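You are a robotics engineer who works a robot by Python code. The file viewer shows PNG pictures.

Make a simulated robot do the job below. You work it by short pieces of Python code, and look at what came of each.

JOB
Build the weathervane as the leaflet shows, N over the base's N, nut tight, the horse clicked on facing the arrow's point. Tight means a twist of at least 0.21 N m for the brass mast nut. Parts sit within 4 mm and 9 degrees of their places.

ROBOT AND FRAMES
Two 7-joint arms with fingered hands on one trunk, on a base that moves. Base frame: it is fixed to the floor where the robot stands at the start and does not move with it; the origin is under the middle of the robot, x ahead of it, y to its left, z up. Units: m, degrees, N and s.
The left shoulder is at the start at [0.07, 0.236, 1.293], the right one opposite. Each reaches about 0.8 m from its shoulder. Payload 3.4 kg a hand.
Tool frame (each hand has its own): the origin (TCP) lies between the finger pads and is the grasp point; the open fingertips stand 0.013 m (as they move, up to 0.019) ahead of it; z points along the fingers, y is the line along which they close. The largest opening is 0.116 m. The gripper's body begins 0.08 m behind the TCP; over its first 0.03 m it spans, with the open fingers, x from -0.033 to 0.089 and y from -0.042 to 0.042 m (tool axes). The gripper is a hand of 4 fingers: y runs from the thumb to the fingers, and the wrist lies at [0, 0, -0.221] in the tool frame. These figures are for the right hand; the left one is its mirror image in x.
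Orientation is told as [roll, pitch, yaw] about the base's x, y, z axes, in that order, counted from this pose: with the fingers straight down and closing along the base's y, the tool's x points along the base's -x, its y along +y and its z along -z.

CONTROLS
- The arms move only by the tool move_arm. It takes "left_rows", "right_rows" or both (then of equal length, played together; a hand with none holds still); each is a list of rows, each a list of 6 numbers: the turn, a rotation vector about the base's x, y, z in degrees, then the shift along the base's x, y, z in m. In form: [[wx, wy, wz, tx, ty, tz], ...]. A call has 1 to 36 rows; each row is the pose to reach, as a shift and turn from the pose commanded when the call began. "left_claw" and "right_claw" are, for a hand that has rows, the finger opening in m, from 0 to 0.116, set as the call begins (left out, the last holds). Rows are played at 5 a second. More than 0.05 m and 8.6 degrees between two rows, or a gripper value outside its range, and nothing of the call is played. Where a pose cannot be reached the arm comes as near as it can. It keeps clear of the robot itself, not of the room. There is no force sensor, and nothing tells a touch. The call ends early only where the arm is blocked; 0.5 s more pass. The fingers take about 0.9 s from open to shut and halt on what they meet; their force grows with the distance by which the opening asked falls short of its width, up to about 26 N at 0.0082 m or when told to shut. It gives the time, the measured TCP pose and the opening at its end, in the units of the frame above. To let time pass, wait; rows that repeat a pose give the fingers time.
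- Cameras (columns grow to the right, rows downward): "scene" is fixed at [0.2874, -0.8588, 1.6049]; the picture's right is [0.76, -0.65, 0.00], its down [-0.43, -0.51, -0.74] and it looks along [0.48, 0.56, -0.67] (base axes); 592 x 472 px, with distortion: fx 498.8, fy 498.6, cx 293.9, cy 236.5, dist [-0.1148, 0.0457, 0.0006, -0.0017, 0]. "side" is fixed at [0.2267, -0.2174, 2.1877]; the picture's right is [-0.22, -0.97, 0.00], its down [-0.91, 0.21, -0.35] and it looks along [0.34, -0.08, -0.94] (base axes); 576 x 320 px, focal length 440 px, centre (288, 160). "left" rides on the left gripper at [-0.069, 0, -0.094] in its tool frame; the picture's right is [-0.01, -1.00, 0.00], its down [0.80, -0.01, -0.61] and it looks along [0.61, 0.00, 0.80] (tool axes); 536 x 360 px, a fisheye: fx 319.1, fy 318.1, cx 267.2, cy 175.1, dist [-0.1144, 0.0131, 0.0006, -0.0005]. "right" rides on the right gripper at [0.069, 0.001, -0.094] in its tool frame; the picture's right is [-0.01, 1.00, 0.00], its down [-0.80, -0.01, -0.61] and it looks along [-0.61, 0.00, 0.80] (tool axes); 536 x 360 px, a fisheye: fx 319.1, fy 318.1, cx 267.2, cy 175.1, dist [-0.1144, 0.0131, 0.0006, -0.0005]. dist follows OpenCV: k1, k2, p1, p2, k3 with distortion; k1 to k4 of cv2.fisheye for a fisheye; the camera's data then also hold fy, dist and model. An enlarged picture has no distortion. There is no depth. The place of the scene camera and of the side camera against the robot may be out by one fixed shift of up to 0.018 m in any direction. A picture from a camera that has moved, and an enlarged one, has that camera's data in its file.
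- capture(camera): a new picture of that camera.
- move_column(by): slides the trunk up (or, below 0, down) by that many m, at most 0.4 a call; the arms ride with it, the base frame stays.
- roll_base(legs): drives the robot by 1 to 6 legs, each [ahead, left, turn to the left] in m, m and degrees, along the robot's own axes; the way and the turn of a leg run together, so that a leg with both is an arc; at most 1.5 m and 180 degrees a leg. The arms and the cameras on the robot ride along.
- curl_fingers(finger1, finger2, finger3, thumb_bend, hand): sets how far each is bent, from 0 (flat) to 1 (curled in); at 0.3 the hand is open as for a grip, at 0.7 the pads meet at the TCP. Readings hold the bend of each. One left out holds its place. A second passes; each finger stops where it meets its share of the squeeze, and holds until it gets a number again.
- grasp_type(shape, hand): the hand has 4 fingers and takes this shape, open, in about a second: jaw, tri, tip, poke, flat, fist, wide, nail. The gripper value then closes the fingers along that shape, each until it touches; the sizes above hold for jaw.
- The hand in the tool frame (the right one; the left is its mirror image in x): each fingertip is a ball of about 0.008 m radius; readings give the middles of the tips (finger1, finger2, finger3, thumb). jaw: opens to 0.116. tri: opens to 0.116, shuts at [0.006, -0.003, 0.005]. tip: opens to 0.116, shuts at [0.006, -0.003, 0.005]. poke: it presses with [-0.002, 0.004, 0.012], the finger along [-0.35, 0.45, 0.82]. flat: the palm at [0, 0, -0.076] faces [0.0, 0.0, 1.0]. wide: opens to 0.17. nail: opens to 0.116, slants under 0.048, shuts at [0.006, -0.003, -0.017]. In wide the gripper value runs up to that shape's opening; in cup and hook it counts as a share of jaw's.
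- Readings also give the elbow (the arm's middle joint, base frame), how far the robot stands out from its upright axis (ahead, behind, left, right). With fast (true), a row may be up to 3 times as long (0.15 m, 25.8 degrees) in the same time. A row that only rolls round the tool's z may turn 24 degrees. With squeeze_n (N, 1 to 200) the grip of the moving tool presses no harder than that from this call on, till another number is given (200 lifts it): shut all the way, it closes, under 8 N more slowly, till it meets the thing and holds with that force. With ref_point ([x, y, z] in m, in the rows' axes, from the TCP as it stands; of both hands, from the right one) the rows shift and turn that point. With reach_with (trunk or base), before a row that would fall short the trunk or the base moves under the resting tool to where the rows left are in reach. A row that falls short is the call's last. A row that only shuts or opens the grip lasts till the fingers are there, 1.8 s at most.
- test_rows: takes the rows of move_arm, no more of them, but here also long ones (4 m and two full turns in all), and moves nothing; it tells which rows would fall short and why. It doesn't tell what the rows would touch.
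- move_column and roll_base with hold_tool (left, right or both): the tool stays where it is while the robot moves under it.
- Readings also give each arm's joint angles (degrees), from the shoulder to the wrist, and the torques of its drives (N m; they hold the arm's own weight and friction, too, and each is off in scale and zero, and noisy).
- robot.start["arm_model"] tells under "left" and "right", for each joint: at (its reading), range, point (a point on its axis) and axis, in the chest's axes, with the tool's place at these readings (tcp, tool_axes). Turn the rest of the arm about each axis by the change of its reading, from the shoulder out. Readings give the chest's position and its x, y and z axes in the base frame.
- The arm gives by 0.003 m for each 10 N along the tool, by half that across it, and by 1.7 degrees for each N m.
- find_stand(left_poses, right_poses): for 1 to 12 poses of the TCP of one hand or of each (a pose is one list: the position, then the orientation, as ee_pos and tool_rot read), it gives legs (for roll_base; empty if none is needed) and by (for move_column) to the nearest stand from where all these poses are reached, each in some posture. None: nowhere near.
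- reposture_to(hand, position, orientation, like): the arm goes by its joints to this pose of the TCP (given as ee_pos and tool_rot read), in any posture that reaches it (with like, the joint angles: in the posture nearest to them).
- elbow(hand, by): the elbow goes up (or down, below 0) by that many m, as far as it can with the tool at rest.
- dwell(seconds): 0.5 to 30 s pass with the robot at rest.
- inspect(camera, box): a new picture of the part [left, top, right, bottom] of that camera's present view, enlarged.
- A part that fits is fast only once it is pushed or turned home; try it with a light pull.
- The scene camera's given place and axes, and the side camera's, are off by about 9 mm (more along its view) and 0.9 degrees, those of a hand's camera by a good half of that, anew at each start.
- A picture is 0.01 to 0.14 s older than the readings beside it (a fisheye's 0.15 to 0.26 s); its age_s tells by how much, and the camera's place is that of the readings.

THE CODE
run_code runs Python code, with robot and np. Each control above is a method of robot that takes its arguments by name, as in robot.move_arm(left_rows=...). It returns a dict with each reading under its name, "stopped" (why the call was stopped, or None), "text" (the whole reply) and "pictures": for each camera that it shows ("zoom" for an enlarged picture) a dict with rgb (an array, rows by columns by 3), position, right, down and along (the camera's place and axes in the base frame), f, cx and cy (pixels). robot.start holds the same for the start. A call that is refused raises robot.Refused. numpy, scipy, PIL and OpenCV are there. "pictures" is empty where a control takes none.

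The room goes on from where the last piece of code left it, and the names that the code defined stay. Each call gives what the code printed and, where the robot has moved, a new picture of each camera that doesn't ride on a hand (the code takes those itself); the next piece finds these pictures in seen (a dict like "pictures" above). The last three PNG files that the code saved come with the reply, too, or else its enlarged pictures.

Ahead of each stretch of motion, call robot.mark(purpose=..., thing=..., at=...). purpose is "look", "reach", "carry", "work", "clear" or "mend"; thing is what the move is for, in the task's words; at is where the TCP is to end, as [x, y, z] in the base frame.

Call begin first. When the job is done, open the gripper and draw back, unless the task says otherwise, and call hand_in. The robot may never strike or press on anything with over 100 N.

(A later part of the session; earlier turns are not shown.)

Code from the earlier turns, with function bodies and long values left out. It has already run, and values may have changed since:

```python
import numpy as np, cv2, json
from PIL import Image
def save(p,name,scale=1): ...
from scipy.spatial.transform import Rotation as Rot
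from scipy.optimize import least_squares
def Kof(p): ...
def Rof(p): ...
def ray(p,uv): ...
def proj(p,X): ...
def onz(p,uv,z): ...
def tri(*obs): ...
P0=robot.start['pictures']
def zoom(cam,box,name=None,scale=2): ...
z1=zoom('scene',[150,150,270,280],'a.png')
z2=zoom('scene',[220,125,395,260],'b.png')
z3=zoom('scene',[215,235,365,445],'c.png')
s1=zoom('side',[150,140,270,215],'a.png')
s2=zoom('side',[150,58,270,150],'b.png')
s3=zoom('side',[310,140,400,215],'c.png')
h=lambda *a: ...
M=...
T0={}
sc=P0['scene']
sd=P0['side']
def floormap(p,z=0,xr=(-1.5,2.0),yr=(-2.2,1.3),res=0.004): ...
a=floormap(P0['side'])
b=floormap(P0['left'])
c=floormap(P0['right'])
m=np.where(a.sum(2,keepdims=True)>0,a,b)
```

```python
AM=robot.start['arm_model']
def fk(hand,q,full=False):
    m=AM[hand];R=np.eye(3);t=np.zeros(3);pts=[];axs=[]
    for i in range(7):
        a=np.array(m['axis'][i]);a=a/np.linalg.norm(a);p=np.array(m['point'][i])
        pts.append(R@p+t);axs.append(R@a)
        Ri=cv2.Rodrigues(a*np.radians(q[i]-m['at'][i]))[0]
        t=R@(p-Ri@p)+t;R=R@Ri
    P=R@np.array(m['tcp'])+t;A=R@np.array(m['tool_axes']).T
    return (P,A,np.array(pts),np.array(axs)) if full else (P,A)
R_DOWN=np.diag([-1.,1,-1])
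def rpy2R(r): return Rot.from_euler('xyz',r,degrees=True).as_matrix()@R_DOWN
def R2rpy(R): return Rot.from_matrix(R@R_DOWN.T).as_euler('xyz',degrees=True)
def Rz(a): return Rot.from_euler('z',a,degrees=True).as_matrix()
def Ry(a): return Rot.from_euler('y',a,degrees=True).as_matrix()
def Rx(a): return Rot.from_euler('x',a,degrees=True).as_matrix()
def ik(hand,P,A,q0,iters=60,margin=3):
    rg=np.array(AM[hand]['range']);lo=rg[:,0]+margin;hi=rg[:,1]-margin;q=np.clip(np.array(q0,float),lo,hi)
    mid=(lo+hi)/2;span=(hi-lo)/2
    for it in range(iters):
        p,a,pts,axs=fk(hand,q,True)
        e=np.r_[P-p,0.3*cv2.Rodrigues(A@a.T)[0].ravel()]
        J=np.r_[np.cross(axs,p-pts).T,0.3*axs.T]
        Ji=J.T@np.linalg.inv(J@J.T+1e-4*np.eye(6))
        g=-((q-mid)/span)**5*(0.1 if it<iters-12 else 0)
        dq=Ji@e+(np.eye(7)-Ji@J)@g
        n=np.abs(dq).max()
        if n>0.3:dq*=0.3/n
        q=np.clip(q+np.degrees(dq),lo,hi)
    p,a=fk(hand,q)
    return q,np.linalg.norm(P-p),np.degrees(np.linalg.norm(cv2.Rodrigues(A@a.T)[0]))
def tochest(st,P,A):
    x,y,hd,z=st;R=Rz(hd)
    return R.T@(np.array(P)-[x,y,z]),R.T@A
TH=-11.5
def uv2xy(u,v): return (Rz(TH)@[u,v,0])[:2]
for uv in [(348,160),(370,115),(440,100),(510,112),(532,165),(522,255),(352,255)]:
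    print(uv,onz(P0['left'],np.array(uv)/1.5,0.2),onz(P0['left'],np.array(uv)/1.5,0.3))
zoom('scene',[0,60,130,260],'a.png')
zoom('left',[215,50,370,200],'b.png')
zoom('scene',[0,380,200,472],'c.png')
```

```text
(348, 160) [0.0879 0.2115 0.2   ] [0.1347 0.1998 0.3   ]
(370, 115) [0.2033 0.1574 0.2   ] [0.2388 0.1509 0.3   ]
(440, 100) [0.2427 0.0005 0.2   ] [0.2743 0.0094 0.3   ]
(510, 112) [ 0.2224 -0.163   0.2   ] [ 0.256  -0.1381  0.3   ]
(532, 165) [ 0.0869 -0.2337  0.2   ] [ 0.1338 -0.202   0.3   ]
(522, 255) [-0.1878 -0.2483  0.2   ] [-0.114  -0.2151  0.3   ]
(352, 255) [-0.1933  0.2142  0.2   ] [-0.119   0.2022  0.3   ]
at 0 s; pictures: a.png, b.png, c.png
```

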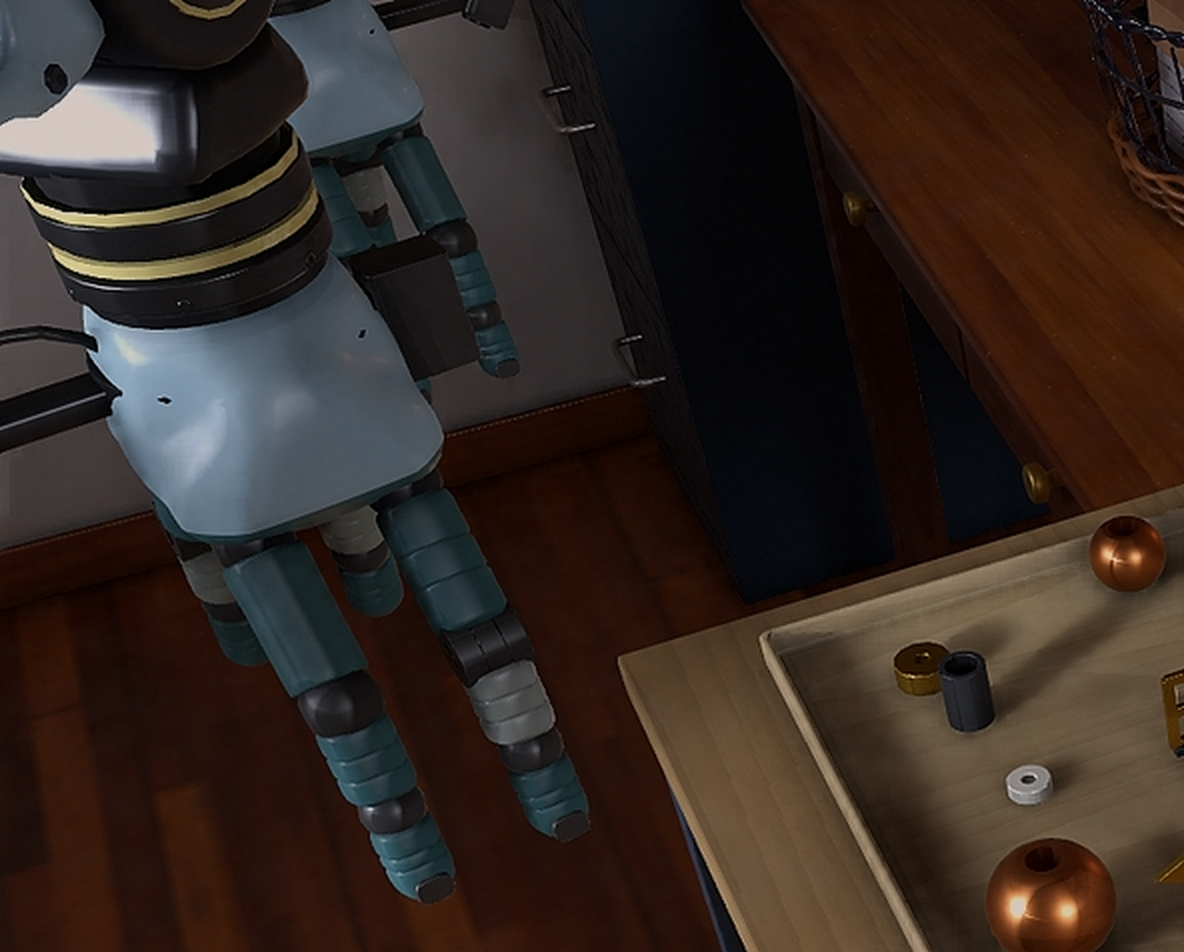

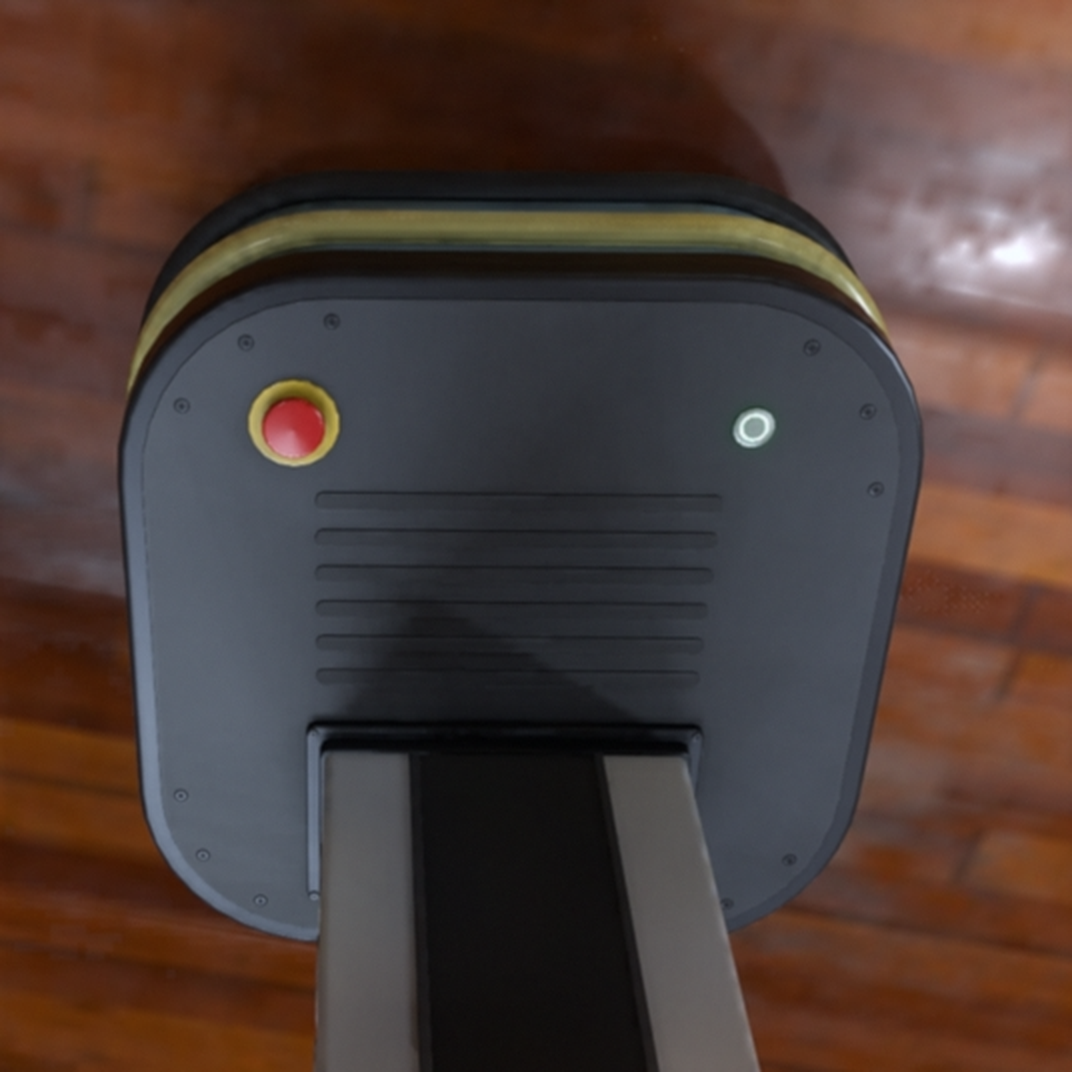

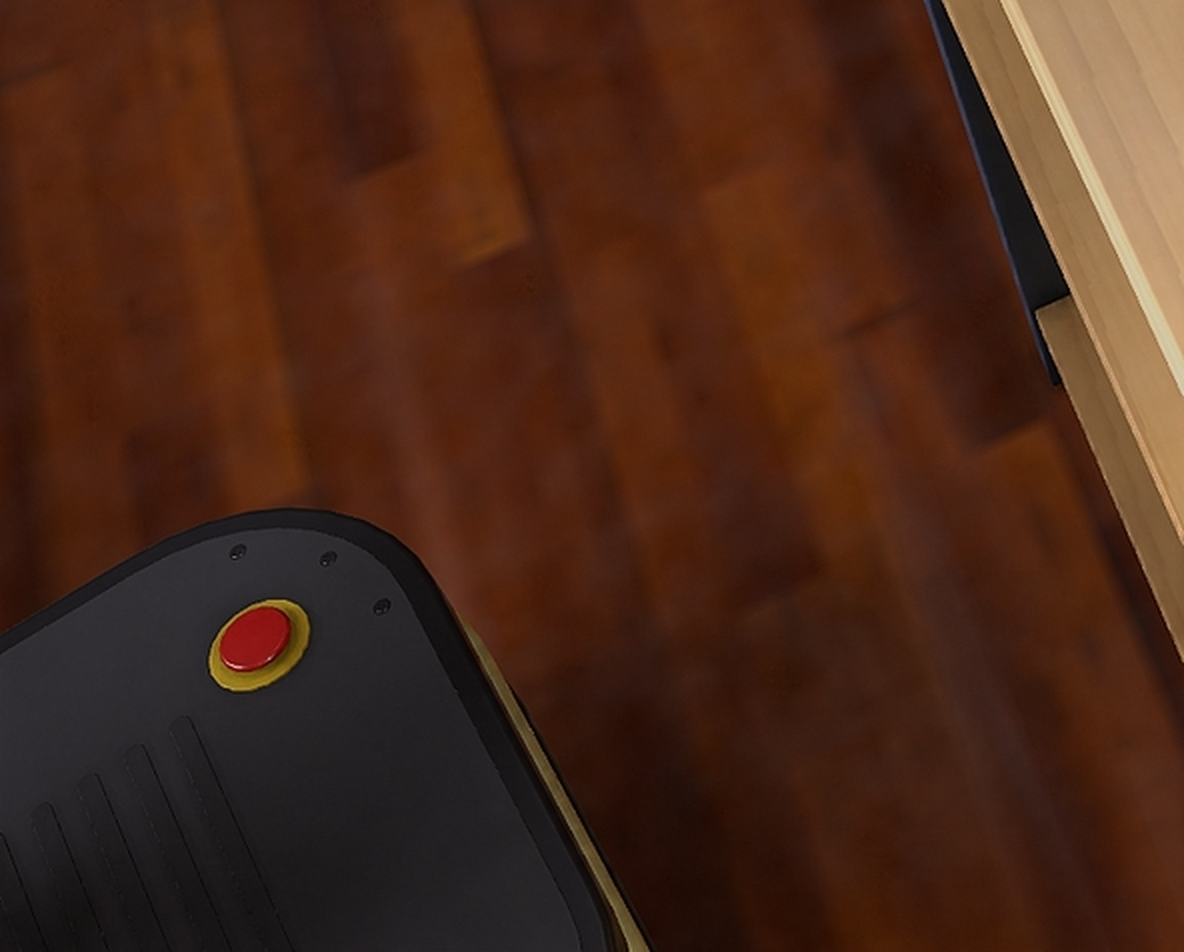

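```python
lz=zoom('left',[215,50,370,200]); sz=zoom('scene',[0,380,200,472])
print('estop',tri((lz,h(294,428)),(sz,h(256,638))),'screw',tri((lz,h(246,342)),(sz,h(328,558))))
for uv in [(520,172),(250,190),(165,265),(120,470),(920,440),(770,190)]:
    print(uv,[onz(lz,h(*uv),z)[:2] for z in (0.03,0.15,0.3)])
def toolR(az,tilt=0,hand='left'):
    # az: azimuth from TCP to the hand camera; tilt: wrist leans toward az (camera underneath)
    R=Ry(tilt)@R_DOWN if hand=='left' else Ry(tilt)@Rz(180)@R_DOWN
    return Rz(az)@R
def stand(phi,vs,z,margin=0.04):
    f=np.radians(phi);ext=0.125*np.cos(f)+0.10*np.sin(f)+0.115
    uc=0.528-margin-ext; vc=vs-(-0.067*np.sin(f)+0.236*np.cos(f))
    x,y=uv2xy(uc,vc);return (x,y,TH-phi,z)
qL0=np.array(robot.start['left_joint angles'])
def best_ik(hand,st,P,A,seeds=None):
    p,a=tochest(st,P,A);out=None
    for j7 in (-110,0,110):
        q0=np.array([60,50,-60,70,-90,90,j7]) if hand=='left' else np.array([60,50,60,70,-90,90,j7])
        q,e,ea=ik(hand,p,a,q0)
        if out is None or e+ea*0.005<out[1]+out[2]*0.005-1e-4: out=(q,e,ea)
    return out
mast=np.array([0.578,-0.499])
def dirv(a): return np.array([np.cos(np.radians(a)),np.sin(np.radians(a)),0])
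poses={
'ball':(T0['bigball'],toolR(140,35)),
'ball_top':(np.r_[mast,1.21],toolR(120,35)),
'ball_low':(np.r_[mast,0.974],toolR(120,35)),
'NS':(T0['NShub']+0.055*dirv(160)-[0,0,0.01],toolR(160)),
'NSc':(T0['NShub']-[0,0,0.01],toolR(160)),
'NS_top':(np.r_[mast,1.19]+0.055*dirv(257),toolR(257)),
'NS_low':(np.r_[mast,1.01]+0.055*dirv(257),toolR(257)),
'EW':(T0['EWhub']+0.055*dirv(165)-[0,0,0.01],toolR(165)),
'EW_top':(np.r_[mast,1.19]+0.055*dirv(-13),toolR(-13)),
'EW_low':(np.r_[mast,1.03]+0.055*dirv(-13),toolR(-13)),
'nut':(T0['nut_top'],toolR(90)),
'arrow':(np.array([0.864,-0.24,0.91]),toolR(170)),
'arrow_top':(np.r_[mast,1.23],toolR(110)),
'horse':(np.array([0.925,-0.04,0.945]),toolR(128)),
'horse_top':(np.r_[mast,1.28],toolR(110)),
}
for phi,vs,z in [(30,0.0,1.29),(40,0.0,1.29),(40,0.0,1.35),(40,-0.05,1.33)]:
    st=stand(phi,vs,z);print(phi,vs,np.round(st,3))
    for k,(P,A) in poses.items():
        q,e,ea=best_ik('left',st,P,A);print('  ',k,np.round(q),round(e,3),round(ea,1))
```

```text
estop (array([0.1413, 0.1137, 0.2575]), [0.007609871829764931, 0.007609871829764803]) screw (array([0.184 , 0.1383, 0.2494]), [0.007266437372323877, 0.007266437372323944])
(520, 172) [array([ 0.1959, -0.0131]), array([ 0.2332, -0.0026]), array([0.2798, 0.0105])]
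(250, 190) [array([0.1837, 0.1482]), array([0.2222, 0.1425]), array([0.2703, 0.1353])]
(165, 265) [array([0.1376, 0.2014]), array([0.1807, 0.1903]), array([0.2346, 0.1764])]
(120, 470) [array([0.0011, 0.2373]), array([0.058 , 0.2226]), array([0.1291, 0.2043])]
(920, 440) [array([ 0.0276, -0.2835]), array([ 0.0818, -0.2458]), array([ 0.1496, -0.1987])]
(770, 190) [array([ 0.1869, -0.1637]), array([ 0.2251, -0.138 ]), array([ 0.2728, -0.106 ])]
30 0.0 [  0.176  -0.21  -41.5     1.29 ]
   ball [  92.  101. -144.  139. -161.   43.  169.] 0.017 14.1
   ball_top [  93.   36.  -74.  116. -111.   88.  150.] 0.0 0.0
   ball_low [ 114.   15. -141.  114. -136.   39. -161.] 0.0 0.0
   NS [  52.   61.  -70.   66. -101.   70.  115.] 0.0 0.0
   NSc [ 61.  46. -73.  36. -98.  71. 100.] 0.0 0.0
   NS_top [108.   6. -95.  62. -72.  95. -95.] 0.0 0.0
   NS_low [ 85.   8. -94.  67. -93.  84. -92.] 0.0 0.0
   EW [ 43.  72. -66.  76. -98.  67. 119.] 0.0 0.0
   EW_top [108.  17. -96.  66. -74.  96. -12.] 0.0 0.0
   EW_low [ 86.  19. -91.  72. -93.  86.  -9.] 0.0 0.0
   nut [ 16. 110. -75. 111. -87.  30.  44.] 0.0 0.0
   arrow [  62.   52.  -73.   58. -102.   77.  127.] 0.0 0.0
   arrow_top [116.  17. -98.  75. -66.  96. 119.] 0.0 0.0
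   horse [ 60.  66. -69.  44. -94.  78.  55.] 0.0 0.0
   horse_top [ 123.   14. -100.   68.  -60.  100.  116.] 0.0 0.0
40 0.0 [  0.181  -0.177 -51.5     1.29 ]
   ball [ 110.  144. -144.  141. -161.   44.  131.] 0.109 9.7
   ball_top [  92.   44.  -73.  120. -112.   91.  154.] 0.0 0.0
   ball_low [ 111.   27. -139.  117. -137.   47. -163.] 0.0 0.0
   NS [ 40.  75. -65.  75. -96.  65. 120.] 0.0 0.0
   NSc [ 51.  63. -68.  53. -96.  69. 109.] 0.0 0.0
   NS_top [108.  16. -96.  68. -73.  96. -90.] 0.0 0.0
   NS_low [ 85.  18. -93.  72. -93.  84. -87.] 0.0 0.0
   EW [ 31.  86. -64.  84. -91.  57. 124.] 0.0 0.0
   EW_top [108.  28. -96.  73. -75.  97.  -6.] 0.0 0.0
   EW_low [ 85.  30. -90.  78. -94.  87.  -4.] 0.0 0.0
   nut [  9. 117. -83. 115. -82.  16.  46.] 0.0 0.0
   arrow [  53.   66.  -67.   69. -100.   74.  133.] 0.0 0.0
   arrow_top [117.  27. -99.  80. -67.  97. 125.] 0.0 0.0
   horse [ 41.  84. -60.  58. -84.  72.  61.] 0.0 0.0
   horse_top [ 124.   23. -102.   73.  -61.  101.  121.] 0.0 0.0
40 0.0 [  0.181  -0.177 -51.5     1.35 ]
   ball [  79.   94. -144.  134. -161.   40.  169.] 0.056 23.3
   ball_top [  77.   44.  -68.  123. -124.   91.  154.] 0.0 0.0
   ball_low [  99.   26. -138.  110. -147.   47. -160.] 0.0 0.0
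   NS [ 38.  67. -67.  64. -97.  59. 117.] 0.0 0.0
   NSc [ 49.  52. -69.  35. -94.  63. 101.] 0.0 0.0
   NS_top [101.  18. -95.  72. -80.  92. -88.] 0.0 0.0
   NS_low [ 77.  17. -93.  68. -99.  80. -89.] 0.0 0.0
   EW [ 29.  77. -66.  74. -92.  52. 121.] 0.0 0.0
   EW_top [ 99.  30. -93.  77. -82.  93.  -4.] 0.0 0.0
   EW_low [  77.   29.  -89.   75. -100.   83.   -5.] 0.0 0.0
   nut [  6. 105. -82. 106. -94.  14.  57.] 0.0 0.0
   arrow [  49.   59.  -68.   60. -100.   68.  130.] 0.0 0.0
   arrow_top [107.  29. -96.  86. -75.  94. 128.] 0.0 0.0
   horse [ 39.  76. -63.  48. -83.  66.  58.] 0.0 0.0
   horse_top [115.  27. -99.  81. -68.  97. 125.] 0.0 0.0
40 -0.05 [  0.171  -0.226 -51.5     1.33 ]
   ball [ 107.  144. -144.  135. -161.   32.  124.] 0.124 10.8
   ball_top [  78.   54.  -65.  132. -117.   91.  153.] 0.0 0.0
   ball_low [ 102.   38. -139.  122. -151.   51. -164.] 0.0 0.0
   NS [ 34.  75. -65.  67. -91.  58. 112.] 0.0 0.0
   NSc [ 46.  61. -67.  42. -91.  64.  98.] 0.0 0.0
   NS_top [105.  29. -96.  86. -77.  93. -85.] 0.0 0.0
   NS_low [ 79.  29. -92.  85. -99.  82. -84.] 0.0 0.0
   EW [ 26.  84. -66.  75. -84.  50. 114.] 0.0 0.0
   EW_top [103.  40. -94.  89. -80.  95.  -3.] 0.0 0.0
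   EW_low [ 78.  40. -87.  89. -99.  85.  -3.] 0.0 0.0
   nut [ 11. 109. -91. 102. -57.  12.  18.] 0.0 0.0
   arrow [ 46.  68. -66.  65. -97.  68. 126.] 0.0 0.0
   arrow_top [112.  39. -97.  97. -72.  95. 129.] 0.0 0.0
   horse [ 38.  78. -61.  42. -79.  68.  49.] 0.0 0.0
   horse_top [ 120.   37. -100.   92.  -65.   98.  126.] 0.0 0.0
at 0 s; pictures: 017_zoom.png, 018_zoom.png
```

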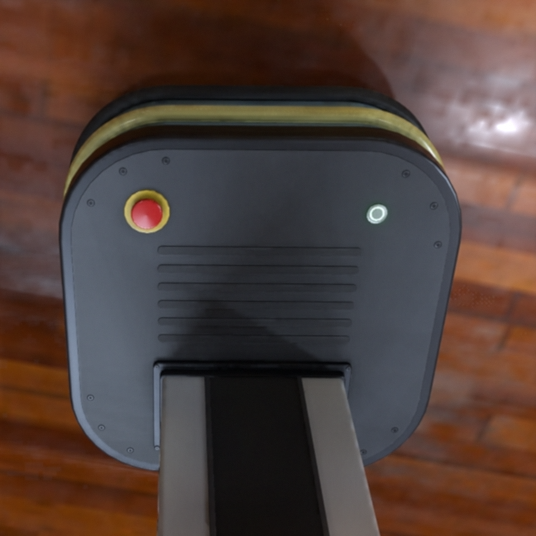

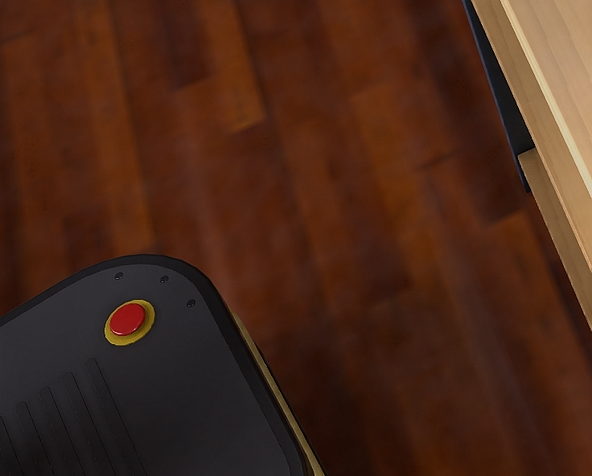

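```python
CAM={'left':dict(t=np.array([-0.069,0,-0.094])),'right':dict(t=np.array([0.069,0.001,-0.094]))}
for hd in ('left','right'):
    A=rpy2R(robot.start[hd+'_tool_rot']);p=P0[hd]
    CAM[hd]['R']=Rof(p)@A; CAM[hd]['t']=A.T@(p['position']-np.array(robot.start[hd+'_ee_pos']))
    print(hd,CAM[hd])
def simcam(hd,P,A):
    p=dict(P0[hd]);R=CAM[hd]['R']@A.T;p.update(position=np.array(P)+A@CAM[hd]['t'],right=R[0],down=R[1],along=R[2]);return p
LC=np.array([[0.896,-0.379,1.128],[0.819,-0.794,1.128],[0.972,-0.825,0.866],[1.049,-0.41,0.866]]);Ln=np.array([0.851,-0.158,0.5])
LG=np.array([LC[0]+(LC[1]-LC[0])*a+(LC[3]-LC[0])*b for a in (0,.25,.5,.75,1) for b in (0,.5,1)])
def score(hd,st,q):
    p,a=fk(hd,q);R=Rz(st[2]);P=R@p+[st[0],st[1],st[3]];A=R@a
    c=simcam(hd,P,A);d=c['position']-LG;r=np.linalg.norm(d,axis=1)
    s=((d@Ln)/r/r);uv=proj(c,LG)
    pen=np.maximum(0,25-uv[:,0]).sum()+np.maximum(0,uv[:,0]-511).sum()+np.maximum(0,15-uv[:,1]).sum()+np.maximum(0,uv[:,1]-330).sum()
    pen+=np.minimum(np.maximum(0,uv[:,1]-92),np.maximum(0,np.abs(uv[:,0]-267)-112)).sum()
    pen+=max(0,1.21-P[2])*3000
    return s.mean()-pen*0.003,P,A,uv,s
from scipy.optimize import minimize
rg=np.array(AM['left']['range']);bnd=[(a+6,b-6) for a,b in rg];bnd[3]=(18,138)
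rng=np.random.default_rng(0)
for z in (1.29,1.42):
  st=stand(30,0,z);res=[]
  for t in range(12):
    q0=np.array([90,30,-70,25,-90,70,0])+rng.normal(size=7)*[10,10,20,5,30,25,90]
    q0=np.clip(q0,[b[0] for b in bnd],[b[1] for b in bnd])
    o=minimize(lambda q:-100*score('left',st,q)[0]+0.0005*((q[2]+80)**2+(q[4]+90)**2),q0,bounds=bnd,method='SLSQP',options=dict(maxiter=150))
    res.append((o.fun,o.x))
  res.sort(key=lambda x:x[0])
  for f,q in res[:5]:
    s,P,A,uv,ss=score('left',st,q);print(z,round(s,3),np.round(q),P,np.round(R2rpy(A)),simcam('left',P,A)['position'],ss.min().round(2),ss.max().round(2))
```

```text
left {'t': array([-0.0694,  0.0004, -0.095 ]), 'R': array([[-0.0103, -1.    , -0.0015],
       [ 0.7947, -0.0072, -0.607 ],
       [ 0.6069, -0.0074,  0.7947]])}
right {'t': array([ 0.0695,  0.0014, -0.0947]), 'R': array([[-0.0089,  0.9999,  0.0016],
       [-0.7949, -0.0061, -0.6066],
       [-0.6065, -0.0066,  0.795 ]])}
1.29 390297.501 [  89.   19.  -99.   29. -104.   32.  137.] [ 0.9833 -0.5327  1.127 ] [ 27.  50. 176.] [ 0.8768 -0.4828  1.128 ] -0.09 5854558.9
1.29 1.306 [  95.   27.  -72.   18.  -82.   65. -118.] [ 0.9649 -0.4509  1.21  ] [-11. -43. -52.] [ 0.9722 -0.4299  1.3256] 0.46 3.62
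1.29 1.306 [  93.   26.  -59.   18.  -93.   67. -119.] [ 0.9652 -0.4496  1.2099] [-12. -43. -52.] [ 0.9728 -0.4271  1.3251] 0.45 3.64
1.29 1.303 [  98.   28.  -92.   18.  -60.   64. -119.] [ 0.9601 -0.4508  1.2103] [-15. -43. -50.] [ 0.9717 -0.4268  1.3249] 0.45 3.64
1.29 1.281 [  84.   25.  -22.   26. -123.   73. -120.] [ 0.9647 -0.4476  1.2095] [-13. -46. -52.] [ 0.9715 -0.4202  1.3238] 0.44 3.69
1.42 1.306 [ 85.  17. -78.  18. -92.  54. -96.] [ 0.937  -0.505   1.2119] [ -6. -35. -44.] [ 0.9463 -0.4994  1.3291] 0.49 3.56
1.42 1.286 [  80.   27.  -67.   18.  -76.   55. -128.] [ 0.9608 -0.4588  1.2103] [-14. -44. -52.] [ 0.9706 -0.4332  1.3248] 0.46 3.61
1.42 1.162 [ 82.  29. -75.  18. -67.  54. -59.] [ 0.9734 -0.4362  1.2108] [-45.  -4.  16.] [ 1.0171 -0.3532  1.2819] 0.43 4.51
1.42 1.151 [ 78.  29. -58.  23. -93.  57. -48.] [ 0.978  -0.4305  1.2101] [-41.  -6.  19.] [ 1.0157 -0.3506  1.2878] 0.43 4.36
1.42 1.146 [  84.   13.  -70.   21. -126.   63.   -4.] [ 0.9389 -0.4886  1.2104] [-28. -17.  38.] [ 0.9437 -0.4282  1.3114] 0.38 3.66
at 0 s; pictures: none, as the robot has not moved
```

```python
def score2(hd,st,q):
    s,P,A,uv,ss=score(hd,st,q)
    return s-ss.mean()+ss.min()*0.7+0.3*np.clip(ss,-1,0.8).mean()
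for z,vs in ((1.293,0),(1.42,0),(1.293,-0.05)):
  st=stand(30,vs,z);res=[]
  for t in range(14):
    q0=np.array([90,30,-70,25,-90,70,0])+rng.normal(size=7)*[10,10,20,5,30,25,90]
    q0=np.clip(q0,[b[0] for b in bnd],[b[1] for b in bnd])
    o=minimize(lambda q:-100*score2('left',st,q)+0.0005*((q[2]+80)**2+(q[4]+90)**2),q0,bounds=bnd,method='SLSQP',options=dict(maxiter=150))
    res.append((o.fun,o.x))
  res.sort(key=lambda x:x[0])
  for f,q in res[:6]:
    s,P,A,uv,ss=score('left',st,q);print(z,vs,round(f,1),np.round(q),P,np.round(R2rpy(A)),simcam('left',P,A)['position'],ss.min().round(2),ss.max().round(2))
```

```text
1.293 0 -52.9 [  99.   14.  -66.   18. -107.   70.  -94.] [ 0.9231 -0.5105  1.2512] [ -4. -37. -46.] [ 0.9266 -0.5048  1.3687] 0.45 2.73
1.293 0 -50.4 [  99.   22.  -59.   30. -113.   80.  -82.] [ 0.9206 -0.4705  1.2774] [-10. -33. -35.] [ 0.9359 -0.4614  1.3938] 0.43 2.41
1.293 0 -47.9 [ 103.   29.  -65.   19. -118.   66.  -36.] [ 1.0412 -0.3461  1.2948] [-38. -25.  34.] [ 1.034  -0.2802  1.3921] 0.4 2.37
1.293 0 -47.5 [  96.   29.  -71.   18. -106.   65.  -29.] [ 1.0245 -0.3621  1.21  ] [-35. -14.  36.] [ 1.0318 -0.2899  1.3026] 0.38 3.32
1.293 0 -46.7 [ 105.   33.  -63.   20.  -72.   69. -124.] [ 0.9567 -0.4285  1.3779] [-28. -60. -44.] [ 0.9611 -0.3698  1.4798] 0.39 1.79
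1.293 0 -45.9 [  93.   28.  -43.   18. -131.   68.  -33.] [ 1.0334 -0.3491  1.2226] [-36. -15.  36.] [ 1.0383 -0.2762  1.3148] 0.38 3.02
1.42 0 -54.6 [  88.   17.  -43.   18. -123.   70.  -97.] [ 0.9376 -0.4812  1.2842] [-10. -32. -41.] [ 0.9555 -0.4754  1.4003] 0.49 2.51
1.42 0 -52.1 [ 95.  29. -72.  18. -82.  77. -77.] [ 0.9461 -0.4074  1.3203] [-32. -16. -12.] [ 0.9997 -0.3669  1.4169] 0.44 2.45
1.42 0 -51.9 [  97.   27.  -82.   18. -106.   56.  -36.] [ 1.0517 -0.3642  1.3469] [-34. -30.  30.] [ 1.0427 -0.3069  1.4493] 0.44 2.11
1.42 0 -51.9 [ 100.   28.  -89.   20. -101.   55.  -36.] [ 1.054  -0.3649  1.367 ] [-35. -32.  29.] [ 1.0419 -0.3085  1.4696] 0.44 1.99
1.42 0 -51.8 [ 99.  31. -88.  20. -68.  75. -77.] [ 0.945  -0.4059  1.3282] [-31. -17. -12.] [ 0.9979 -0.3665  1.4257] 0.44 2.36
1.42 0 -51.1 [ 106.   28. -101.   18.  -88.   51.  -44.] [ 1.0609 -0.3633  1.4117] [-38. -37.  26.] [ 1.0437 -0.3069  1.5135] 0.44 1.75
1.293 -0.05 -51.3 [  94.   37.  -63.   18.  -77.   75. -126.] [ 0.9728 -0.4075  1.2213] [-22. -43. -46.] [ 0.9911 -0.3757  1.3331] 0.43 3.58
1.293 -0.05 -48.4 [101.  35. -84.  18. -91.  66. -38.] [ 1.0308 -0.3543  1.2329] [-35. -15.  34.] [ 1.0396 -0.2817  1.3251] 0.39 2.98
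1.293 -0.05 -48.2 [ 109.   39. -105.   30.  -83.   62.  -30.] [ 1.0308 -0.3567  1.2608] [-35. -21.  35.] [ 1.0297 -0.29    1.3578] 0.4 2.73
1.293 -0.05 -47.2 [  97.   27.  -19.   29. -127.   82. -111.] [ 0.9469 -0.4622  1.3672] [-18. -51. -44.] [ 0.9494 -0.4226  1.478 ] 0.42 1.79
1.293 -0.05 -44.4 [ 102.   23.  -86.   39. -111.   79.    1.] [ 0.9165 -0.4998  1.2375] [-26. -20.  39.] [ 0.9179 -0.4451  1.3417] 0.35 2.79
1.293 -0.05 -43.4 [116.  22. -88.  28. -94.  84. -23.] [ 0.8967 -0.483   1.3634] [-29. -16.  24.] [ 0.9168 -0.423   1.4626] 0.36 1.68
at 0 s; pictures: none, as the robot has not moved
```

```python
from scipy.spatial.transform import Slerp
LAST=dict(robot.start)
CMD={hd:(np.array(robot.start[hd+'_ee_pos']),rpy2R(robot.start[hd+'_tool_rot'])) for hd in ('left','right')}
def meas(hd='left',r=None):
    r=r or LAST
    return np.array(r[hd+'_ee_pos']),rpy2R(r[hd+'_tool_rot'])
def upd(r):
    for k,v in r.items():
        if k not in('pictures',): LAST[k]=v
    return r
def resync():
    for hd in CMD: CMD[hd]=meas(hd)
def rv(R): return Rot.from_matrix(R).as_rotvec()
def lerp(a,b,t):
    return a[0]+(b[0]-a[0])*t, Rot.from_rotvec(rv(b[1]@a[1].T)*t).as_matrix()@a[1]
def path(start,wps,v=0.04,w=7.5,blend=0.04,acc=2.0):
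    """wps: (P,A[,v[,blend]]); v is the step per row on the leg that ends there"""
    W=[(np.array(start[0],float),start[1])]+[(np.array(x[0],float),x[1]) for x in wps]
    V=[x[2] if len(x)>2 and x[2] else v for x in wps];B=[x[3] if len(x)>3 else blend for x in wps]
    n=len(wps);L=[max(np.linalg.norm(W[i+1][0]-W[i][0]),np.linalg.norm(rv(W[i+1][1]@W[i][1].T))*0.15,1e-6) for i in range(n)]
    D=[W[0]];DV=[V[0]]
    for i in range(n):
        t0=0 if i==0 else min(0.5,B[i-1]/L[i]);t1=1 if i==n-1 else 1-min(0.5,B[i]/L[i])
        for t in np.linspace(t0,t1,60)[1:]: D.append(lerp(W[i],W[i+1],t));DV.append(V[i])
        if i<n-1 and B[i]>0:
            a=lerp(W[i],W[i+1],t1);c=lerp(W[i+1],W[i+2],min(0.5,B[i]/L[i+1]))
            for t in np.linspace(0,1,30)[1:]:
                D.append(lerp(lerp(a,W[i+1],t),lerp(W[i+1],c,t),t));DV.append(V[i]+(V[i+1]-V[i])*t)
    c=np.array([max(np.linalg.norm(D[i+1][0]-D[i][0])/DV[i+1],np.degrees(np.linalg.norm(rv(D[i+1][1]@D[i][1].T)))/w,1e-9) for i in range(len(D)-1)])
    s=np.r_[0,np.cumsum(c)];S=s[-1]
    N=max(1,int(np.ceil(S+min(acc,S))));a=min(acc,N/2.)
    tt=np.linspace(0,N,2001);vel=np.clip(np.minimum(tt,N-tt)/max(a,1e-6),0,1);cs=np.cumsum(vel);cs=cs/cs[-1]*S
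    out=[]
    for k in range(1,N+1):
        sk=np.interp(k,tt,cs);j=min(np.searchsorted(s,sk,side='right')-1,len(c)-1)
        out.append(lerp(D[j],D[j+1],min(1,(sk-s[j])/c[j])))
    out[-1]=W[-1]
    return out
def torows(start,ps):
    rows=[];prev=np.zeros(3)
    for P,A in ps:
        r=rv(A@start[1].T);n=np.linalg.norm(r)
        if n>1e-6:
            alt=r-2*np.pi*r/n
            if np.linalg.norm(alt-prev)<np.linalg.norm(r-prev): r=alt
        prev=r;rows.append([float(x) for x in np.r_[np.degrees(r),P-start[0]]])
    return rows
def test(wps,hd='left',**k):
    ps=path(CMD[hd],wps,**k);r=robot.test_rows(**{hd+'_rows':torows(CMD[hd],ps)[:36]});print(len(ps),'rows:',r['text']);return ps
def show(hd='left'):
    P,A=meas(hd);print('t',LAST['time_s'],'pos',P,'rot',LAST[hd+'_tool_rot'],'err mm',np.round((P-CMD[hd][0])*1000,1),'deg',np.round(np.degrees(rv(A@CMD[hd][1].T)),2),'w',LAST[hd+'_grip_width'],'\n q',LAST[hd+'_joint angles'],'tau',LAST[hd+'_joint torques'],'chest',LAST['chest position'],'stopped',LAST['stopped'])
def play(ps,hd='left',claw=None,**kw):
    assert len(ps)<=36,len(ps)
    a={hd+'_rows':torows(CMD[hd],ps)};a.update(kw)
    if claw is not None:a[hd+'_claw']=claw
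    r=upd(robot.move_arm(**a));CMD[hd]=ps[-1]
    if r['stopped']: print('STOPPED',r['text'])
    show(hd);return r
def go(wps,hd='left',claw=None,kw={},**k): return play(path(CMD[hd],wps,**k),hd,claw,**kw)
def mark(p,thing,at): robot.mark(purpose=p,thing=thing,at=[round(float(x),4) for x in at])
st=stand(30,0,1.293)
qv=np.array([100,27,-70,24,-106,68,-35.])
s,P,A,uv,ss=score('left',st,qv);print(P,R2rpy(A),np.round(uv[[0,2,12,14]]),ss.min())
o=minimize(lambda q:-100*score2('left',st,q)+0.01*((q-qv)**2).sum(),qv,bounds=[bnd[i] if i!=3 else (24,100) for i in range(7)],method='SLSQP');qv=o.x
s,P,A,uv,ss=score('left',st,qv);print(np.round(qv),P,R2rpy(A),np.round(uv[[0,2,12,14]]),ss.min())
Pv,Av=P,A
p,a=fk('left',qv);p=p+[0.004,0,1.2934];print(p,R2rpy(a))
ps=test([(p,a)])
```

```text
[ 0.993  -0.4165  1.2642] [-36.1758 -18.9812  24.3495] [[112. 253.]
 [124.  84.]
 [388. 271.]
 [315. 155.]] 0.426191108348219
[ 101.   33.  -72.   24. -109.   66.  -33.] [ 1.0356 -0.3469  1.2761] [-37.5982 -21.942   33.4516] [[163. 301.]
 [155. 135.]
 [379. 321.]
 [320. 215.]] 0.39224003841543686
[0.7381 0.467  1.2765] [-37.5982 -21.942   74.9516]
14 rows: every row is in reach
left fingertips at the last pose, as now bent (base frame): [[0.699, 0.513, 1.244], [0.689, 0.479, 1.229], [0.782, 0.423, 1.304], [0.792, 0.457, 1.318]]
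at 0 s; pictures: scene, side
```

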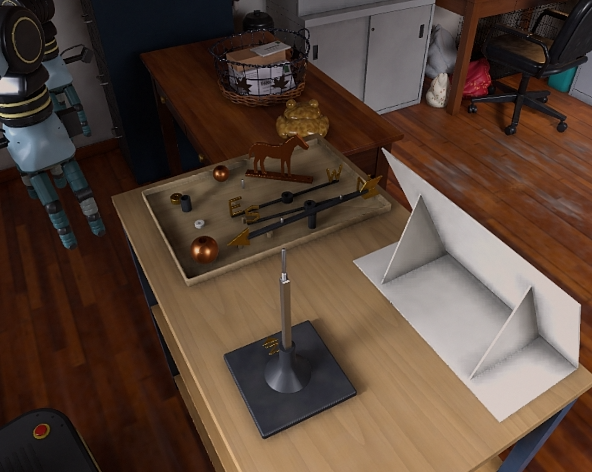

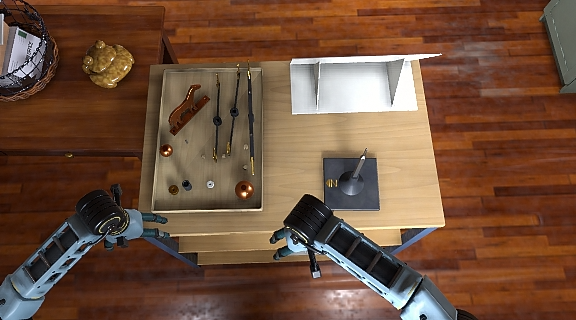

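```python
FULL={'scene':(592,472),'side':(576,320),'left':(536,360),'right':(536,360)}
def zat(cam,X,mag=6,name=None,scale=2,p=None):
    if p is None: p=P0[cam] if cam in('scene','side') else robot.capture(camera=cam)['pictures'][cam]
    u,v=proj(p,X);W,H=FULL[cam]
    w,hh=(W/mag/2,H/mag/2) if cam in('scene','side') else (W/mag/2,W/mag/2)
    u=np.clip(u,w,W-w);v=np.clip(v,hh,H-hh)
    return zoom(cam,[int(round(u-w)),int(round(v-hh)),int(round(u+w)),int(round(v+hh))],name,scale)
REF={}
pts=dict(T0);pts.update(mast_top=T0['mast_tip']-[0,0,0.04],mast_mid=T0['mast_tip']-[0,0,0.13],mast_low=T0['mast_tip']-[0,0,0.22],horse=np.array([0.93,-0.045,0.93]),E=np.array([0.77,-0.11,0.89]),W=np.array([1.0,-0.16,0.89]),N=np.array([1.02,-0.23,0.89]))
for cam in ('scene','side'):
    for k,X in pts.items(): REF[cam,k]=zat(cam,X)
for k in ('base_c1','base_c2','base_c4','bigball','washer_top','EWhub','NShub','apin1','hhole1','tray_c2','mast_tip','pin_top'): REF['right',k]=zat('right',pts[k],p=P0['right'])
print(REF['scene','nut_top']['f'],REF['side','nut_top']['f'],REF['right','bigball']['f'])
mark('look','leaflet',Pv)
play(ps)
r=upd(robot.roll_base(legs=[[0,0,-41.5],[0.268,-0.041,0]]));print(r['text']);resync()
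c=robot.capture(camera='left')['pictures']['left'];save(c,'a.png',2)
```

```text
2915.7 2605.0 1746.3
t 3.6 pos [0.7399 0.469  1.2776] rot [-37.8, -21.8, 75.2] err mm [1.8 2.  1.1] deg [-0.19 -0.14  0.17] w 0.1162 
 q [100.6, 31.6, -63.6, 22.8, -116.1, 67.4, -34.0] tau [13.69, -0.65, 1.66, 3.15, -0.16, -0.59, 0.15] chest [0.0039, 0.0002, 1.2902] stopped None
time_s: 8.3
left_ee_pos: [1.0398, -0.3432, 1.2772]
left_tool_rot: [-37.6, -21.9, 33.8]
left_grip_width: 0.1162
left_shape: jaw
left_bend: [0.3, 0.3, 0.3, 0.3]
left_fingertips: [[-0.0186, 0.0665, 0.0053], [0.0189, 0.0652, 0.0045], [0.0195, -0.0666, 0.0047], [-0.0194, -0.0658, 0.0056]]
left_joint angles: [100.6, 31.5, -63.7, 22.9, -116.2, 67.4, -33.9]
left_joint torques: [14.46, 0.26, 1.74, 2.95, -0.15, -0.45, 0.13]
left_elbow: [0.6404, -0.1424, 1.3441]
right_ee_pos: [0.2683, -0.672, 1.2045]
right_tool_rot: [0.2, 0.2, -41.4]
right_grip_width: 0.1159
right_shape: jaw
right_bend: [0.3, 0.3, 0.3, 0.3]
right_fingertips: [[0.0186, 0.0662, 0.0041], [-0.0192, 0.0661, 0.0042], [-0.0194, -0.066, 0.0054], [0.0184, -0.0664, 0.0052]]
right_joint angles: [-10.3, 121.2, 26.2, 120.6, -56.8, 85.5, 129.4]
right_joint torques: [7.84, 4.01, 6.14, -3.59, -0.1, 0.15, 0.14]
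right_elbow: [-0.0369, -0.6367, 1.437]
trunk travel left (down, up): [-0.797, 0.143]
robot x, y, heading: [0.1768, -0.2075, -41.2]
stands out: [0.808, 0.263, 0.543, 0.541]
chest position: [0.1773, -0.2086, 1.29]
chest axes: [[0.7525, -0.6586, -0.0039], [0.6586, 0.7525, 0.0002], [0.0028, -0.0027, 1.0]]
at 8 s; pictures: scene, side, a.png
```

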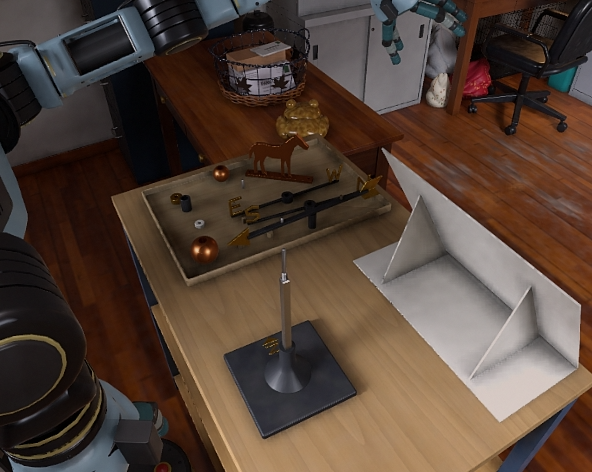

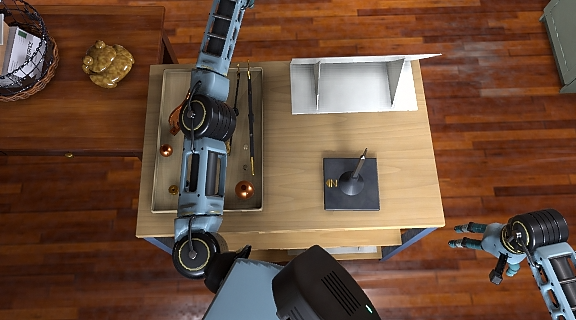

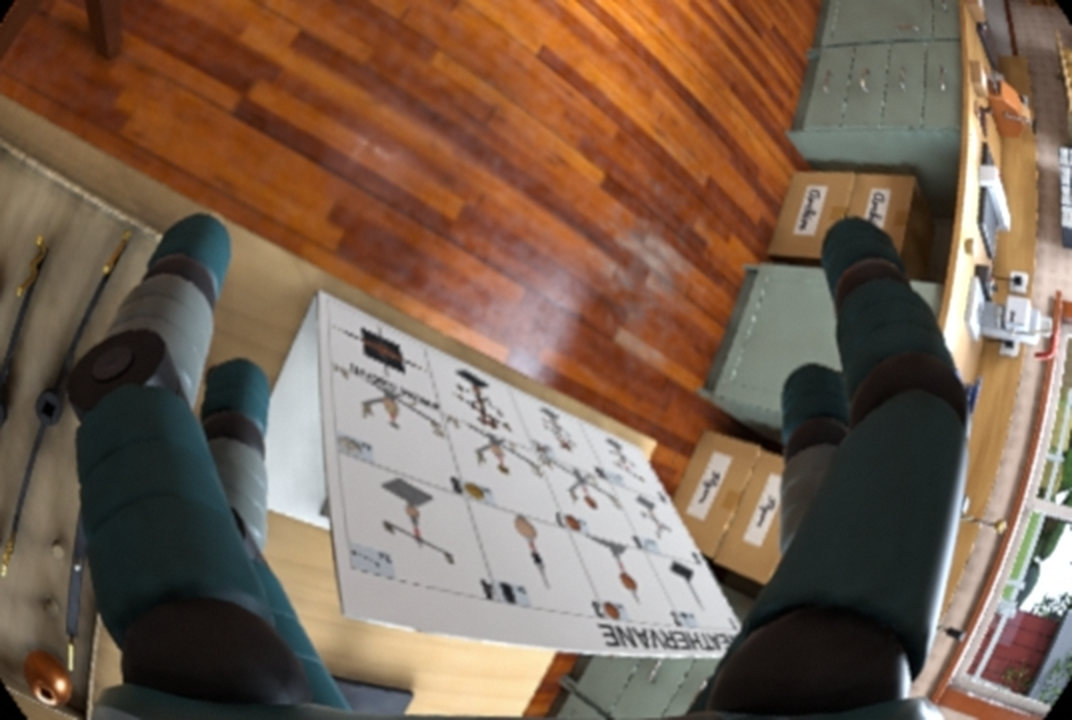

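```python
cl=c
# corners in the picture: top-left is hidden by a finger, fit a rectangle pose
obs={'TR':h(343,614),'BR':h(320,291),'BL':h(640,448)}
def lpose(x):
    R=Rot.from_rotvec(x[3:6]).as_matrix();o=x[:3]
    ex=R@np.array([0.183,0.983,0]);ey=R@np.array([0.4915,-0.0915,-0.866]);return o,ex,ey
def rs(x):
    o,ex,ey=lpose(x);W,H=0.421,0.303
    r=[proj(cl,o+ex*W)-obs['TR'],proj(cl,o+ex*W+ey*H)-obs['BR'],proj(cl,o+ey*H)-obs['BL']]
    return np.r_[np.concatenate(r),(x[:3]-LC[1])*100,x[3:]*50]
o=least_squares(rs,np.r_[LC[1],0,0,0]);print(o.x,rs(o.x));O,ex,ey=lpose(o.x)
res=0.0002
gx,gy=np.meshgrid(np.arange(-0.01,0.43,res),np.arange(-0.01,0.315,res))
Wp=O+gx[...,None]*ex+gy[...,None]*ey
out=np.zeros(gx.shape+(3,),np.uint8);best=np.full(gx.shape,1e9)
tiles=[]
for u in range(190,380,45):
    for v in range(170,330,45):
        z=zoom('left',[u-40,v-40,u+40,min(v+40,360)]);tiles.append(z)
        uv=proj(z,Wp.reshape(-1,3)).reshape(gx.shape+(2,))-0.5
        H,W=z['rgb'].shape[:2]
        d=np.maximum(np.abs(uv[...,0]-W/2)/W,np.abs(uv[...,1]-H/2)/H)
        im=cv2.remap(z['rgb'],uv[...,0].astype(np.float32),uv[...,1].astype(np.float32),cv2.INTER_CUBIC)
        mk=(d<0.49)&(d<best);out[mk]=im[mk];best[mk]=d[mk]
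leaf=out
Image.fromarray(cv2.resize(out,None,fx=0.65,fy=0.65,interpolation=cv2.INTER_AREA)).save('a.png');print(out.shape,[round(t['f']) for t in tiles])
```

```text
[ 0.8103 -0.7997  1.1255 -0.009   0.0054 -0.0103] [ 0.0899 -0.0169 -0.3657 -0.0811  0.2525 -0.1025 -0.8675 -0.5705 -0.2542 -0.4494  0.2682 -0.5165]
(1625, 2200, 3) [1929, 1869, 1724, 1432, 2000, 2000, 1840, 1564, 2000, 2000, 1874, 1608, 2000, 1954, 1777, 1494, 1796, 1729, 1593, 1336]
at 8 s; pictures: a.png
```

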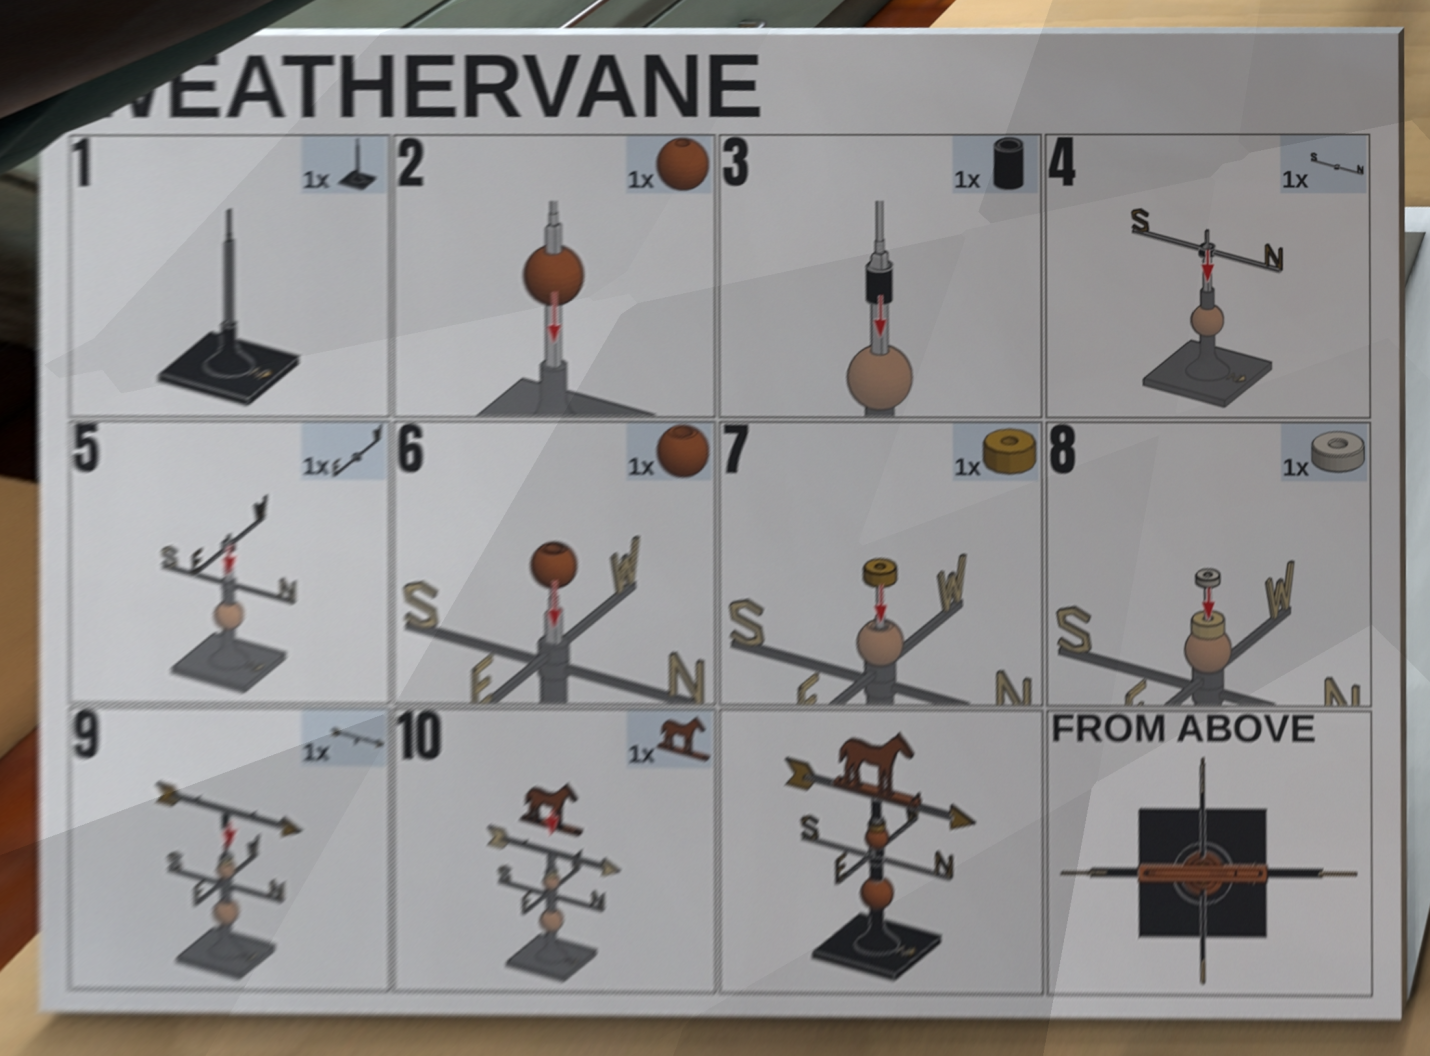

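```python
Image.fromarray(leaf[640:1550,80:1120]).save('a.png')
Image.fromarray(leaf[640:1550,1090:2130]).save('b.png')
Image.fromarray(leaf[190:660,580:2130]).save('c.png')
```

```text
at 8 s; pictures: a.png, b.png, c.png
```

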